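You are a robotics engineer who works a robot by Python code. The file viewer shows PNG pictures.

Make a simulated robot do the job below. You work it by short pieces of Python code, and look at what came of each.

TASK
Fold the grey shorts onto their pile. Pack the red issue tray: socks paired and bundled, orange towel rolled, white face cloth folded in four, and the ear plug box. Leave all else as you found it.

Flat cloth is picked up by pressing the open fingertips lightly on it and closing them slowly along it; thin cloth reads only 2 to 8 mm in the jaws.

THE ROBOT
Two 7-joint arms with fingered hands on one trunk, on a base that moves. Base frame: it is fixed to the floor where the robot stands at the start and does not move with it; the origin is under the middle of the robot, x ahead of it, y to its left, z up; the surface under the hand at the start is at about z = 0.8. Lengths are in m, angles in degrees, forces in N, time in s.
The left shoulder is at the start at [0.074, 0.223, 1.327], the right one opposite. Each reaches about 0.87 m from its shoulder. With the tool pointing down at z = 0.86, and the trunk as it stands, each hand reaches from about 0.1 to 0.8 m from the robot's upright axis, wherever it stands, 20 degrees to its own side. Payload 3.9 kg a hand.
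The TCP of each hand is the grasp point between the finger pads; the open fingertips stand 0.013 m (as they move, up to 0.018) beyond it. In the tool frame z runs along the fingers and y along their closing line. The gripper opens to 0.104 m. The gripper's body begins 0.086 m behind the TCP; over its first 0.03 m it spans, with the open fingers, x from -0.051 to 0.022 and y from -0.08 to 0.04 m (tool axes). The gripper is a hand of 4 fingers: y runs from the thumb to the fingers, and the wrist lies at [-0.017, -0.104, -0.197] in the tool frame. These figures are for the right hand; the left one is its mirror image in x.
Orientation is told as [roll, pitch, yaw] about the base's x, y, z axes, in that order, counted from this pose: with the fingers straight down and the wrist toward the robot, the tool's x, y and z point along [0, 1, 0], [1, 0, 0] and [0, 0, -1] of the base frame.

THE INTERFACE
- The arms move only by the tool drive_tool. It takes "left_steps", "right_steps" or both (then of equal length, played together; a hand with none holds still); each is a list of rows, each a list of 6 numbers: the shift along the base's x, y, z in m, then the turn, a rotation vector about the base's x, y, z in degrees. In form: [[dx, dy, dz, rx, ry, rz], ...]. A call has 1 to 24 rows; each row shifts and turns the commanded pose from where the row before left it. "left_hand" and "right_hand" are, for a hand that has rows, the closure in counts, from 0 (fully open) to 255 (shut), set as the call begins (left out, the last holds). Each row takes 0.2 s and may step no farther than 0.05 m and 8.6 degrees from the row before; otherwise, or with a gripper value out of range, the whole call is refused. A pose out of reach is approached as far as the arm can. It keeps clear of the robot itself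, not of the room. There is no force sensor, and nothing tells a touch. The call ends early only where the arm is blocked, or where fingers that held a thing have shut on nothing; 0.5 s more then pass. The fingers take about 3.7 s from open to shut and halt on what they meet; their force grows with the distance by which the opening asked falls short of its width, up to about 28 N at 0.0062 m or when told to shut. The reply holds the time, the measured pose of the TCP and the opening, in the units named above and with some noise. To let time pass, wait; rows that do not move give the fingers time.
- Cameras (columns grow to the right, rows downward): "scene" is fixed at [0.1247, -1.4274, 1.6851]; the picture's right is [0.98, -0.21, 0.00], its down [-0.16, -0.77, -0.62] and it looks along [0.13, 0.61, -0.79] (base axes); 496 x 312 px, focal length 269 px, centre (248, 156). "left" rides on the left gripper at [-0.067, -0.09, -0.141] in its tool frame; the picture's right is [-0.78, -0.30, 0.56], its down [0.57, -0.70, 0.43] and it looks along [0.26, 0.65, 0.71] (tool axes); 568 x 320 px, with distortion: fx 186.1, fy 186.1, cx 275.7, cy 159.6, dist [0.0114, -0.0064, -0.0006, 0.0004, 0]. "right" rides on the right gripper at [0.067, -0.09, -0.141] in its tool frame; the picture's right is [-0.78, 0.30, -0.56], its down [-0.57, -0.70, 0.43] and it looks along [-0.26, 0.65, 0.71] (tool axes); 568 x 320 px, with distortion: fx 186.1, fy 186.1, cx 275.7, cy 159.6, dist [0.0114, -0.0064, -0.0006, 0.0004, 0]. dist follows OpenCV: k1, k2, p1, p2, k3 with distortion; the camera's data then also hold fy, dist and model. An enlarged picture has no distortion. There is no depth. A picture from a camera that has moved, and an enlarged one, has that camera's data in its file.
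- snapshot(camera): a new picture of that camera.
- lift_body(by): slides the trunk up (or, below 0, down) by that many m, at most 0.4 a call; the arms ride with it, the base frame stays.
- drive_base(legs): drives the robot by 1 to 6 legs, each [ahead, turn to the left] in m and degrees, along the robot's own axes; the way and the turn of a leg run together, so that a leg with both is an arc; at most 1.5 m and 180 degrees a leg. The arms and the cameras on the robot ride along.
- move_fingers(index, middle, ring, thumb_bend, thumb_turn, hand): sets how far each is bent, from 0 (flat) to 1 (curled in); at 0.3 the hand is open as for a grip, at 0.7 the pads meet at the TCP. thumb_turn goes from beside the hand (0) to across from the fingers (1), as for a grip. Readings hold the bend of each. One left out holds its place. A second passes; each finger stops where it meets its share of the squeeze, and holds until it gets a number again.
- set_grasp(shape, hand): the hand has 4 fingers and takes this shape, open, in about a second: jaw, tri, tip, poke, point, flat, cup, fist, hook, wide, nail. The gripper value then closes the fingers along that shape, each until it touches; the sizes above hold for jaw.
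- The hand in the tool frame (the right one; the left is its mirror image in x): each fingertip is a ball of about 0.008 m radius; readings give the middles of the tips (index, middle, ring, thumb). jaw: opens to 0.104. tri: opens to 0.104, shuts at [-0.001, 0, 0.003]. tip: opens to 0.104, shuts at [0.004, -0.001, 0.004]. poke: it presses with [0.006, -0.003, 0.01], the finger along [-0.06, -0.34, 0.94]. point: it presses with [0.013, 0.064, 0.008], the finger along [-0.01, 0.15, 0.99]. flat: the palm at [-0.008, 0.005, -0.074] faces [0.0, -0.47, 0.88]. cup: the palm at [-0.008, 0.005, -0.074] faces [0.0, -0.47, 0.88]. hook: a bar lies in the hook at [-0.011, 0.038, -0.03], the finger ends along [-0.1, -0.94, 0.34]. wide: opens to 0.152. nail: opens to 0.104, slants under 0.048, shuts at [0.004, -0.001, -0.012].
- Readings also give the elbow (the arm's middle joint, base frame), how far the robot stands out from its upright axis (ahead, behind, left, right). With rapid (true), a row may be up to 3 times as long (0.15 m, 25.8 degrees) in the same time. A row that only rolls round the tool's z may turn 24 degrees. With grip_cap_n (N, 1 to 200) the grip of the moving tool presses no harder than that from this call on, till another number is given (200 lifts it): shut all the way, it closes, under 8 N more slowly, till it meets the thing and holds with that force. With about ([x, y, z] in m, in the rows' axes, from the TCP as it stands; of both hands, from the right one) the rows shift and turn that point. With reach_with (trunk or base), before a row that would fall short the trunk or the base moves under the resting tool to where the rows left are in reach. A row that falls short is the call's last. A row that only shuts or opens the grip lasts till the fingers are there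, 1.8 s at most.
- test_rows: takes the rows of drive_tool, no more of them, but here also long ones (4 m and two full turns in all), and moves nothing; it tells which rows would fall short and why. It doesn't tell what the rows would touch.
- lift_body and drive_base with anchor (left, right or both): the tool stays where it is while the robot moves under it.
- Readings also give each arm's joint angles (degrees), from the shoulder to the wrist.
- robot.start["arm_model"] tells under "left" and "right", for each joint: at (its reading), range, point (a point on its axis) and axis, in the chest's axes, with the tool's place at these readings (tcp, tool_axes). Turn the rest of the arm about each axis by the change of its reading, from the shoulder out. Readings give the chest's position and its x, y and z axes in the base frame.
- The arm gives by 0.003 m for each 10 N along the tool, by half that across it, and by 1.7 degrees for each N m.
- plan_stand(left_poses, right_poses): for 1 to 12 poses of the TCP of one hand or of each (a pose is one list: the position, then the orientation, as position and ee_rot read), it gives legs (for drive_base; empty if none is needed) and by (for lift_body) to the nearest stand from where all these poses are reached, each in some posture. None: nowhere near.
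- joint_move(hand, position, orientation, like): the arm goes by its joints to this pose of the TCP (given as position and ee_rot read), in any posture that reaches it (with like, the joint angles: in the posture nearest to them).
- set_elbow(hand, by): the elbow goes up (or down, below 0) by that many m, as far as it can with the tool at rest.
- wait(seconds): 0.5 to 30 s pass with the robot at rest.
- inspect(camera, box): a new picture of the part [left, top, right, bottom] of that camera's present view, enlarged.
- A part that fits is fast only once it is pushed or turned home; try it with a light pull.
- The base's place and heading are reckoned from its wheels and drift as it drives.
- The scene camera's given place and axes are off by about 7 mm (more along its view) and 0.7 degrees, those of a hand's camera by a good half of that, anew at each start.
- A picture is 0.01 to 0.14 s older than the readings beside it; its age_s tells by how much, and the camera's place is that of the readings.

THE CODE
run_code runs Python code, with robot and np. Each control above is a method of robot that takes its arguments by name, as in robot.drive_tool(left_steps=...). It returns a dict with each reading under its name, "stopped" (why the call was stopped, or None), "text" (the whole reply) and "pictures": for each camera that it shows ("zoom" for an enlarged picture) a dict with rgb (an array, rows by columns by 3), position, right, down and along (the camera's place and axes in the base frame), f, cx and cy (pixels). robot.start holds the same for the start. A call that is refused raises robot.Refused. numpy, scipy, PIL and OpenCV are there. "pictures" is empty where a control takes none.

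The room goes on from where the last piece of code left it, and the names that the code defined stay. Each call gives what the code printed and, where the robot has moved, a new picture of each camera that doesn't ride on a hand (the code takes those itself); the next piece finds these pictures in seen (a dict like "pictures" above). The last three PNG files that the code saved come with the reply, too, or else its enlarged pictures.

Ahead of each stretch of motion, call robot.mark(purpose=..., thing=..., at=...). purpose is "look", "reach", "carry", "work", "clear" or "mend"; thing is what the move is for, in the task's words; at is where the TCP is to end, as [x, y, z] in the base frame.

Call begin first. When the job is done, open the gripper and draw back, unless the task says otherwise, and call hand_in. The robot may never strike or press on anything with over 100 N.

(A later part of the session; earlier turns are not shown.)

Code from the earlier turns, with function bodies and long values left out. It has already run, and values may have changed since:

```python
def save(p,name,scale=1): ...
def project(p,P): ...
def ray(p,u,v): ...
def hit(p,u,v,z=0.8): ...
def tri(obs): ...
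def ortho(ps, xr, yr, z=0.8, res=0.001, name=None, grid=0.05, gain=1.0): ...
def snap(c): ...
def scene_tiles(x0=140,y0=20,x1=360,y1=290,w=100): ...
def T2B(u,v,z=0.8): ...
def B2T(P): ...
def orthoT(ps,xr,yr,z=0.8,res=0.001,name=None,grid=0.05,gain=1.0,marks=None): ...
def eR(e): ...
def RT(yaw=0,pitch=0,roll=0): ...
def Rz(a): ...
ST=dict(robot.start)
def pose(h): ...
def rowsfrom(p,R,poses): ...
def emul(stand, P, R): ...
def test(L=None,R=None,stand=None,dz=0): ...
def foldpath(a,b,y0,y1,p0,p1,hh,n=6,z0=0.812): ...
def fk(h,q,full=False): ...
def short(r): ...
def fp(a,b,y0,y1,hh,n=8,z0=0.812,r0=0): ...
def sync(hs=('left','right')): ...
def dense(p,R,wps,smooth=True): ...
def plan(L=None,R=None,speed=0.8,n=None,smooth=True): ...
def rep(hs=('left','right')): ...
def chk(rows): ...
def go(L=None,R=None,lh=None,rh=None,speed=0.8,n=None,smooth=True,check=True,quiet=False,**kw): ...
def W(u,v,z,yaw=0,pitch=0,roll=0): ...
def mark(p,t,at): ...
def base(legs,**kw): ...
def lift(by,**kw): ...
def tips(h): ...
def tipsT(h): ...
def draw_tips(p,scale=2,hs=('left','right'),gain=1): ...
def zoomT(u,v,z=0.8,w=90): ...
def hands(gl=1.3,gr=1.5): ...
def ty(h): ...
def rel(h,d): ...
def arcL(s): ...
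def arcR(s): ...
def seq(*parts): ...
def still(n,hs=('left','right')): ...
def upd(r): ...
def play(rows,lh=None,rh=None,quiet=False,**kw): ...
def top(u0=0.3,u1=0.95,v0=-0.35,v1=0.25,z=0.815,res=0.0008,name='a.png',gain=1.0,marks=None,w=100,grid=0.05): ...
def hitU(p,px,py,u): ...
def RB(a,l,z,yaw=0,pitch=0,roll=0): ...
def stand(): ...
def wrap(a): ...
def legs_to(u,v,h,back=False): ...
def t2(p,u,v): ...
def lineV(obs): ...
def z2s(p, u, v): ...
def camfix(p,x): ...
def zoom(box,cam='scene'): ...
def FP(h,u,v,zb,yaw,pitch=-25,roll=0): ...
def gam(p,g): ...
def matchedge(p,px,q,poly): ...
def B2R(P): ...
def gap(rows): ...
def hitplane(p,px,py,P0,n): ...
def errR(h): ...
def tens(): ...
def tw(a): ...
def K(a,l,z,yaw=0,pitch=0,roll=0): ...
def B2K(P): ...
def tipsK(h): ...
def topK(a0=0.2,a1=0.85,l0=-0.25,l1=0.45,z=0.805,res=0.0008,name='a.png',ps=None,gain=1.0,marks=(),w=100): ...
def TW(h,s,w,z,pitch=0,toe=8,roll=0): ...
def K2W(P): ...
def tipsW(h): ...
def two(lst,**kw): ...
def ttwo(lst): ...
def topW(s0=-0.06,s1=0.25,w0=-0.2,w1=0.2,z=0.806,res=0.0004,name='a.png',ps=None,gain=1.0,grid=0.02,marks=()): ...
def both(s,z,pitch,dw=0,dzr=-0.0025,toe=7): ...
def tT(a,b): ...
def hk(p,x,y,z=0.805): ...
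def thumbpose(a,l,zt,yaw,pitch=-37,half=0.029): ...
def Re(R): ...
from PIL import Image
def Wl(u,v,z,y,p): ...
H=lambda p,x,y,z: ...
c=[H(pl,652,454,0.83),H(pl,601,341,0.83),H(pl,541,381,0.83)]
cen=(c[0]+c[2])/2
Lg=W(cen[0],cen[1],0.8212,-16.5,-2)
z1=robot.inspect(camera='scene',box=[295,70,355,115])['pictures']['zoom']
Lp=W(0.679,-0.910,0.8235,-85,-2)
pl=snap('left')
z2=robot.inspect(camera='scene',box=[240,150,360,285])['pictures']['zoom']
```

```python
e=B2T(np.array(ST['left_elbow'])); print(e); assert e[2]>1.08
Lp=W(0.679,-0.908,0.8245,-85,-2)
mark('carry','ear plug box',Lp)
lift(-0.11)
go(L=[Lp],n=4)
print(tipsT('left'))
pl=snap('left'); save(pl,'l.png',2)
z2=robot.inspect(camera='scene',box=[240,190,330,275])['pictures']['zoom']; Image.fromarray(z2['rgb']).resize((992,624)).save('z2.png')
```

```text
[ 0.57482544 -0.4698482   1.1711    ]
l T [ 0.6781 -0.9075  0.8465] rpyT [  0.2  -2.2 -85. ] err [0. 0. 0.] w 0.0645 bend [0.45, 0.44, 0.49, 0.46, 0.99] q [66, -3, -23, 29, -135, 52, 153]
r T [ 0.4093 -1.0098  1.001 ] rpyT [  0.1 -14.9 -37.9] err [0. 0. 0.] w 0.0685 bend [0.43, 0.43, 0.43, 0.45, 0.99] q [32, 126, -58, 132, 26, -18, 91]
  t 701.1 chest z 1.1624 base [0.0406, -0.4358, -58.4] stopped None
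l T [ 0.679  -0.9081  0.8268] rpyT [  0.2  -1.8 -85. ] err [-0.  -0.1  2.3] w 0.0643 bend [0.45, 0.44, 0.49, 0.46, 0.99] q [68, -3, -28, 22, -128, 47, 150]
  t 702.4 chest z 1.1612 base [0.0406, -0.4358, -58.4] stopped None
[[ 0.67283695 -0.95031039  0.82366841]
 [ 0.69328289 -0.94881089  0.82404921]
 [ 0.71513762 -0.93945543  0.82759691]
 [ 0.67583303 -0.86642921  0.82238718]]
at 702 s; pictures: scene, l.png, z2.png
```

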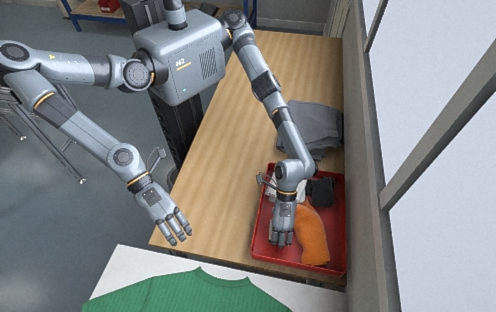

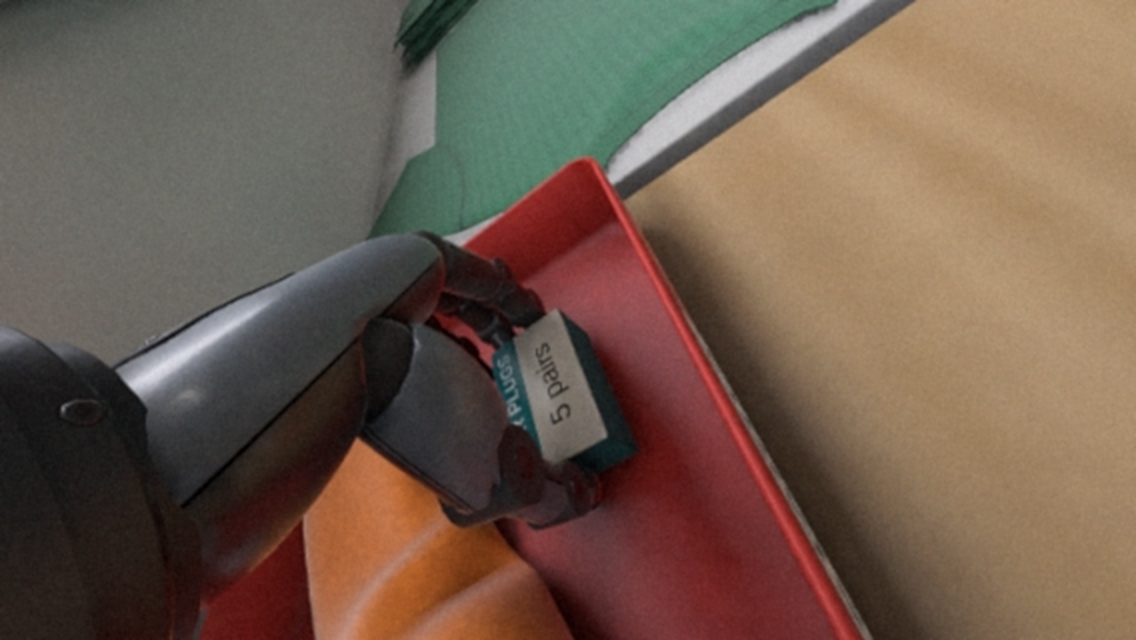

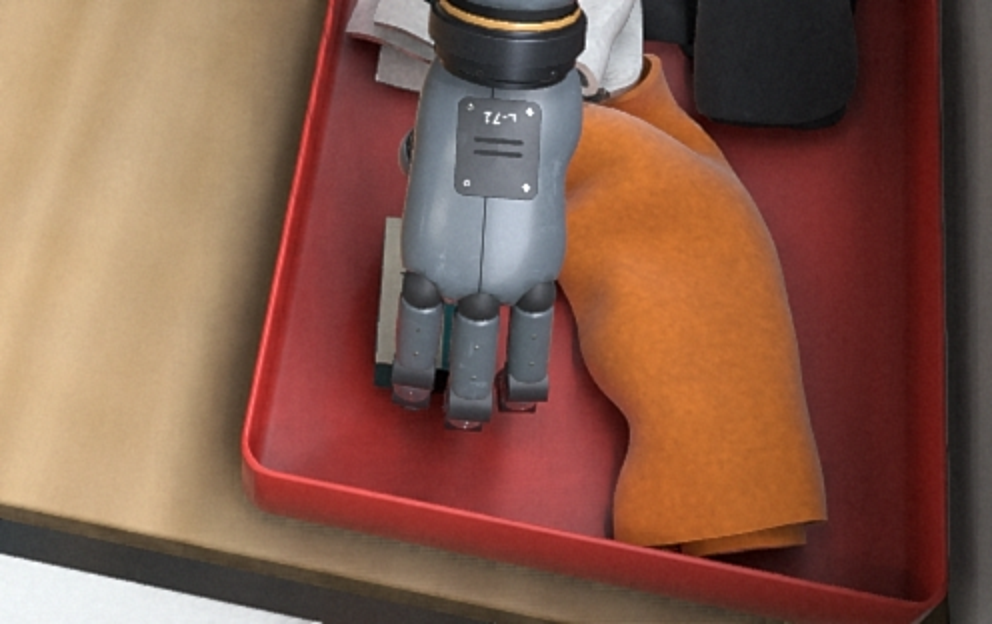

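```python
Lp=W(0.60,-0.55,1.08,-55,-10)
mark('clear','ear plug box',Lp)
try:
    go(L=[W(0.679,-0.908,0.8265,-85,-2)],lh=45,n=2)
except RuntimeError as e: print(e)
assert ST['left_gripper_width']>0.078
lift(0.16)
go(L=[W(0.655,-0.76,1.04,-72,-6),Lp],lh=0,n=12)
z2=robot.inspect(camera='scene',box=[240,150,360,285])['pictures']['zoom']; Image.fromarray(z2['rgb']).resize((992,624)).save('z2.png')
z1=robot.inspect(camera='scene',box=[260,90,360,170])['pictures']['zoom']; Image.fromarray(z1['rgb']).resize((992,624)).save('z1.png')
pl=snap('left'); save(pl,'l.png',2)
```

```text
l T [ 0.6792 -0.9077  0.8258] rpyT [  0.2  -1.6 -85. ] err [ 0.2  0.3 -0.7] w 0.0813 bend [0.38, 0.38, 0.4, 0.39, 0.99] q [68, -3, -28, 22, -128, 47, 150]
  t 703.4 chest z 1.161 base [0.0406, -0.4358, -58.4] stopped None
l T [ 0.6799 -0.908   0.9848] rpyT [  0.1  -1.6 -85. ] err [0. 0. 0.] w 0.0838 bend [0.37, 0.37, 0.37, 0.38, 0.98] q [70, -2, -34, 21, -121, 46, 151]
r T [ 0.4098 -1.0106  1.1591] rpyT [  0.1 -14.9 -37.9] err [0. 0. 0.] w 0.0685 bend [0.43, 0.43, 0.43, 0.45, 0.99] q [32, 126, -58, 132, 26, -18, 92]
  t 705.9 chest z 1.3214 base [0.0406, -0.4358, -58.4] stopped None
WOULD FALL SHORT left: row 11, 12 (row 11: joint 3, 4 at its end (1 is at the shoulder); short by 0.005 m and 0.0 degrees; another posture of the arm reaches the last pose; with reach_with the robot looks for a place from which the rows are in reach)
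Traceback (most recent call last):
  File "code239", line 8, in <module>
    go(L=[W(0.655,-0.76,1.04,-72,-6),Lp],lh=0,n=12)
    ~~^^^^^^^^^^^^^^^^^^^^^^^^^^^^^^^^^^^^^^^^^^^^^
  File "code10", line 69, in go
    if c: print('WOULD FALL SHORT',c); raise RuntimeError('short')
                                       ^^^^^^^^^^^^^^^^^^^^^^^^^^^
RuntimeError: short
at 706 s; pictures: scene
```

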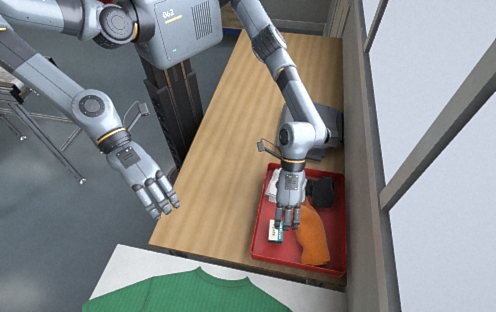

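```python
Lp=W(0.665,-0.60,1.04,-60,-10)
print(short(test(L=[W(0.67,-0.76,1.02,-73,-6),Lp])))
mark('clear','ear plug box',Lp)
go(L=[W(0.67,-0.76,1.02,-73,-6),Lp],lh=0,n=11)
z2=robot.inspect(camera='scene',box=[240,150,360,285])['pictures']['zoom']; Image.fromarray(z2['rgb']).resize((992,624)).save('z2.png')
save(snap('scene'),'s.png',2)
pl=snap('left'); save(pl,'l.png',2)
```

```text
l T [ 0.665  -0.6     1.0413] rpyT [ -0.4 -10.2 -59.9] err [-0.  -0.   1.3] w 0.096 bend [0.31, 0.3, 0.3, 0.35, 0.98] q [1, 14, -6, 126, -156, 78, 172]
  t 708.6 chest z 1.3218 base [0.0406, -0.4358, -58.3] stopped None
at 710 s; pictures: scene, z2.png, s.png, l.png
```

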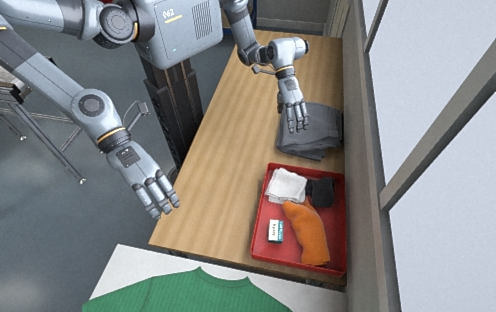

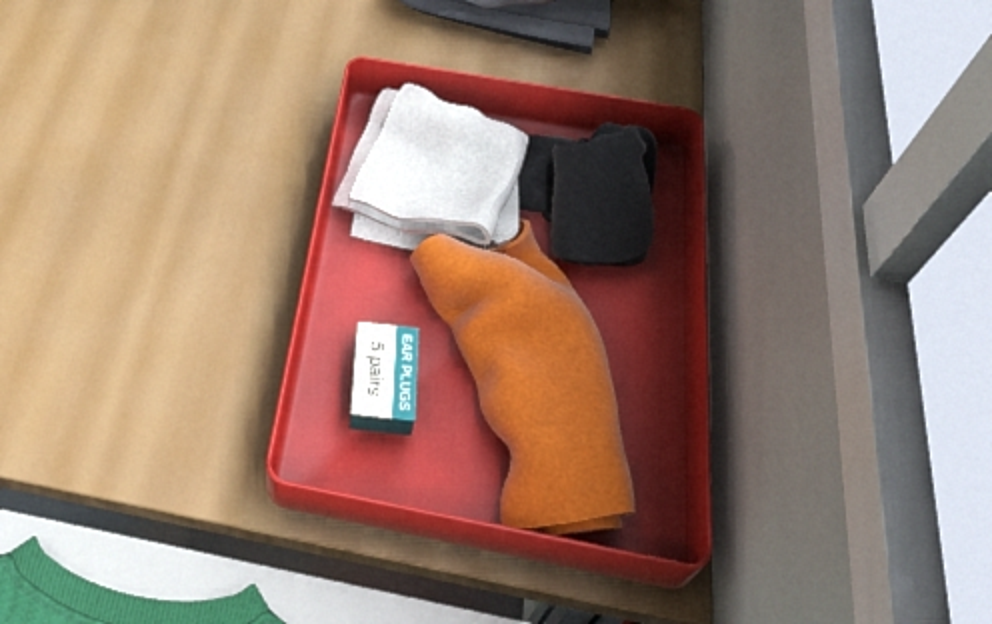

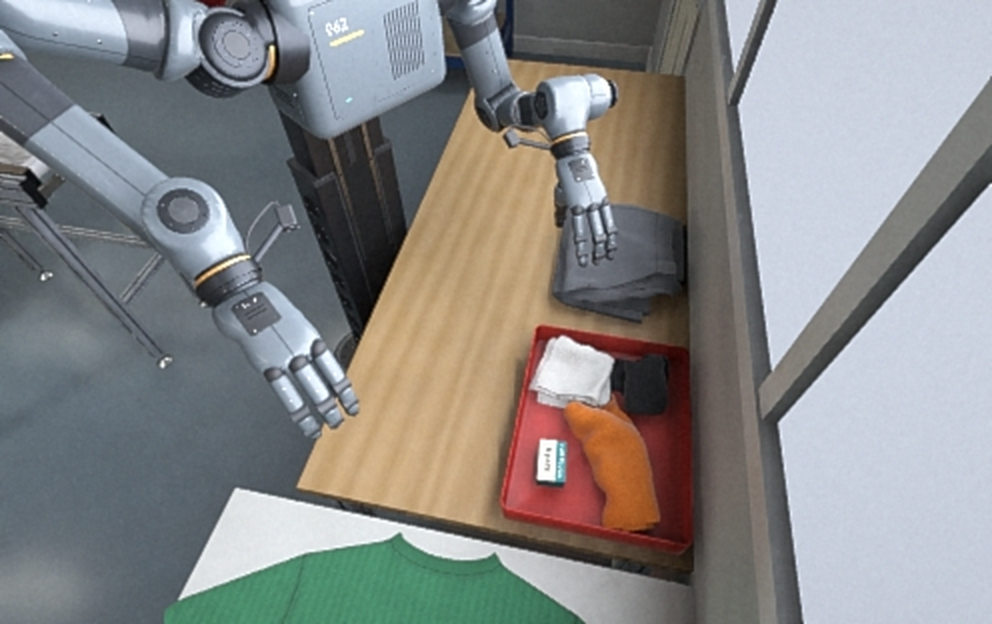

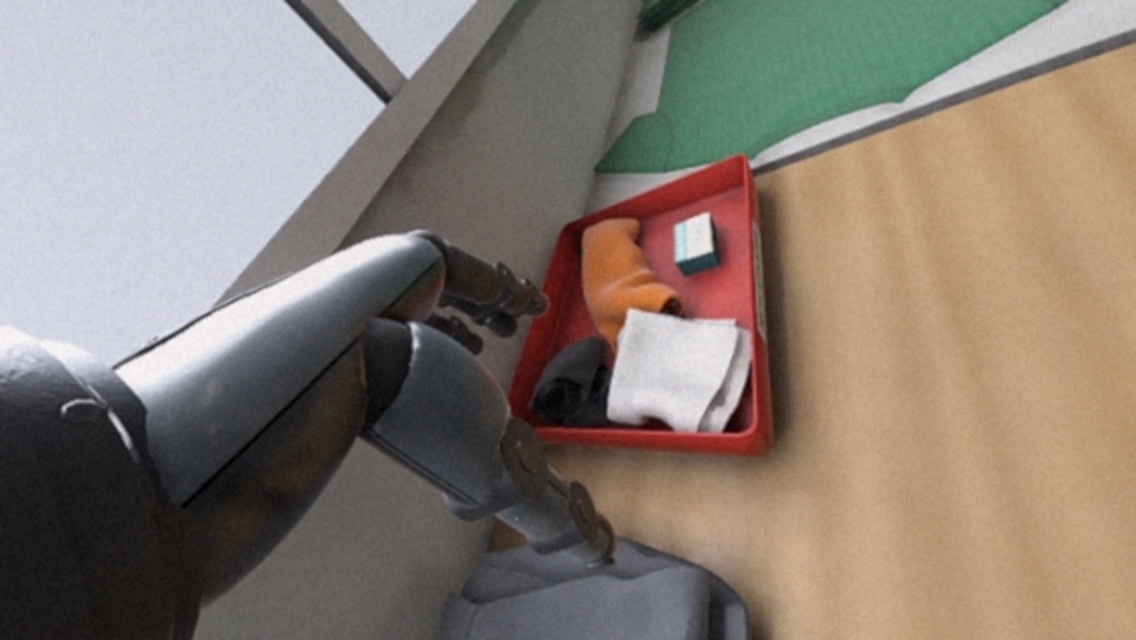

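```python
s0=robot.start['pictures']['scene']['rgb']; s1=snap('scene')['rgb']
Image.fromarray(np.hstack([s0,s1])).resize((1984,624),Image.LANCZOS).save('cmp.png')
z1=robot.inspect(camera='scene',box=[265,92,355,168])['pictures']['zoom']; Image.fromarray(z1['rgb']).resize((992,624)).save('z1.png')
z3=robot.inspect(camera='left',box=[255,95,385,222])['pictures']['zoom']; Image.fromarray(z3['rgb']).resize((1136,640)).save('z3.png')
```

```text
at 713 s; pictures: cmp.png, z1.png, z3.png
```

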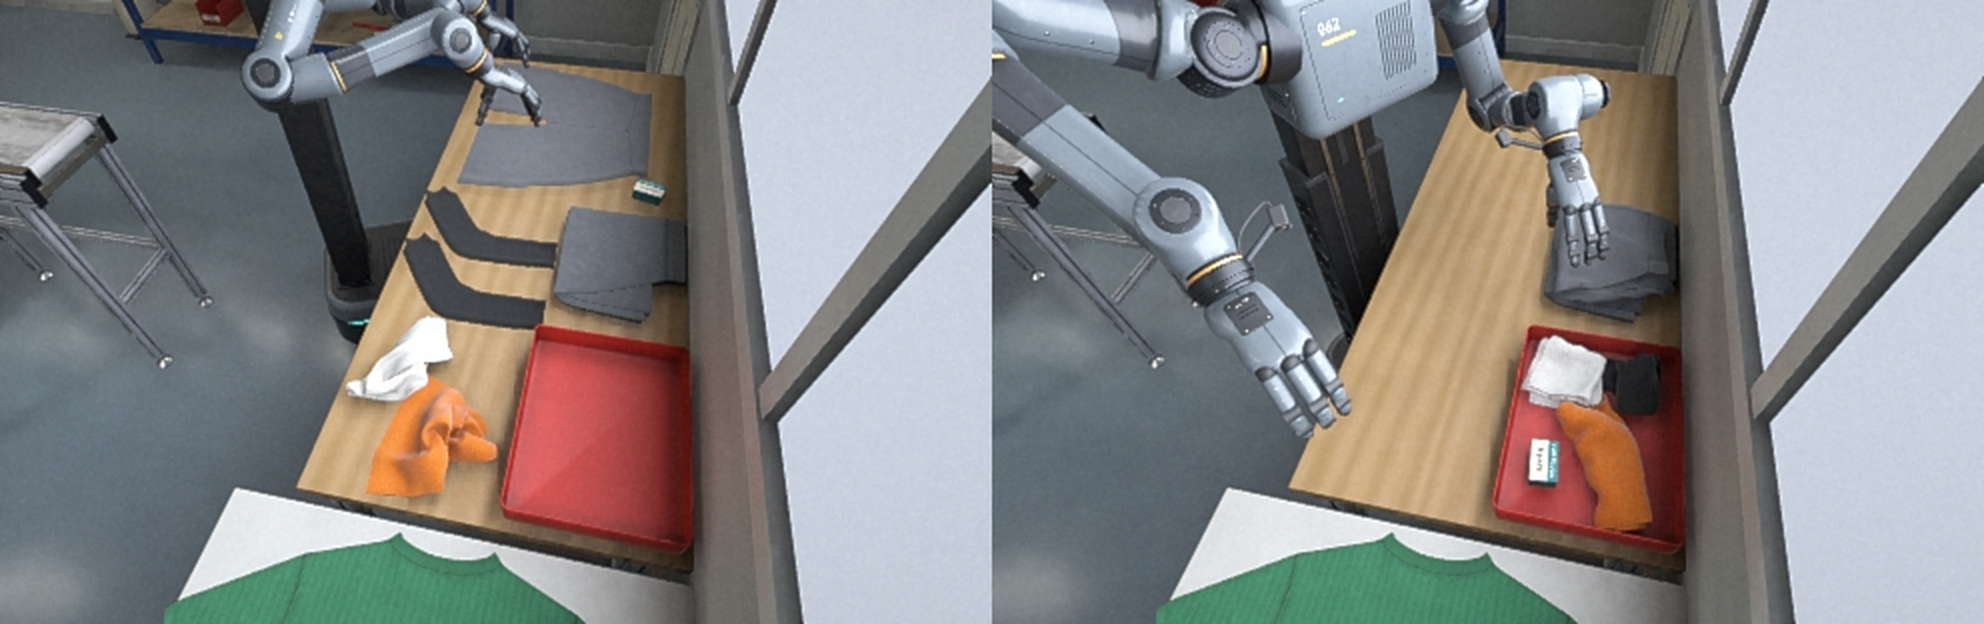

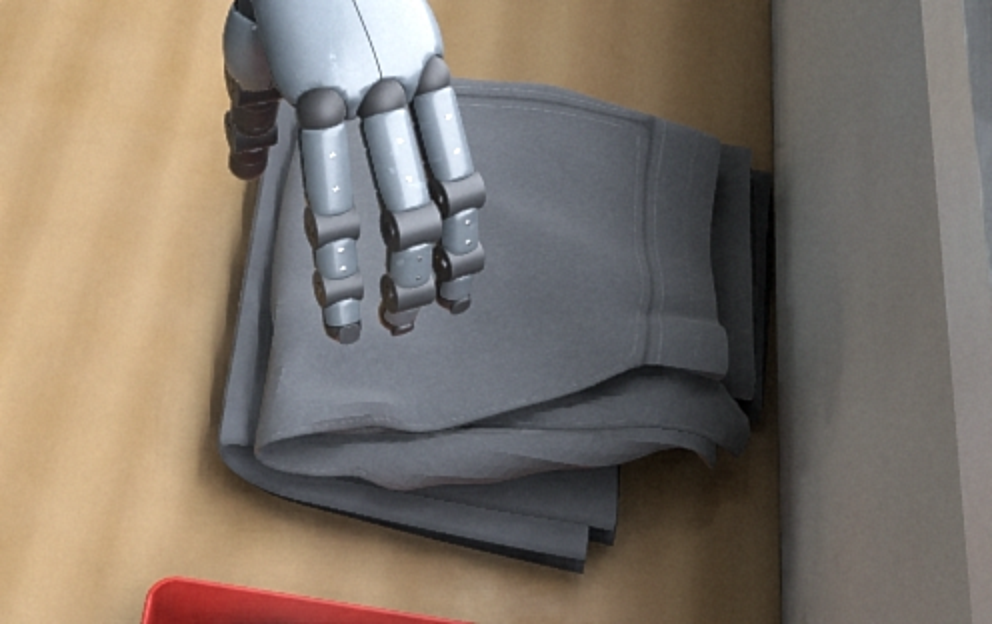

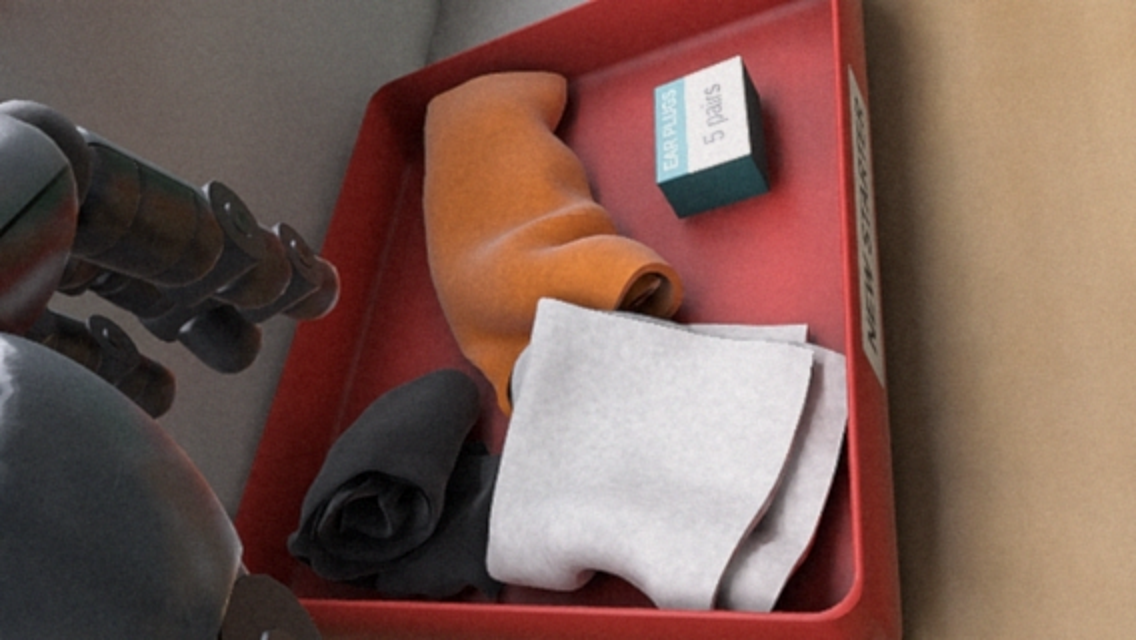

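Request:
hand_in()

```text
Handed in.
```

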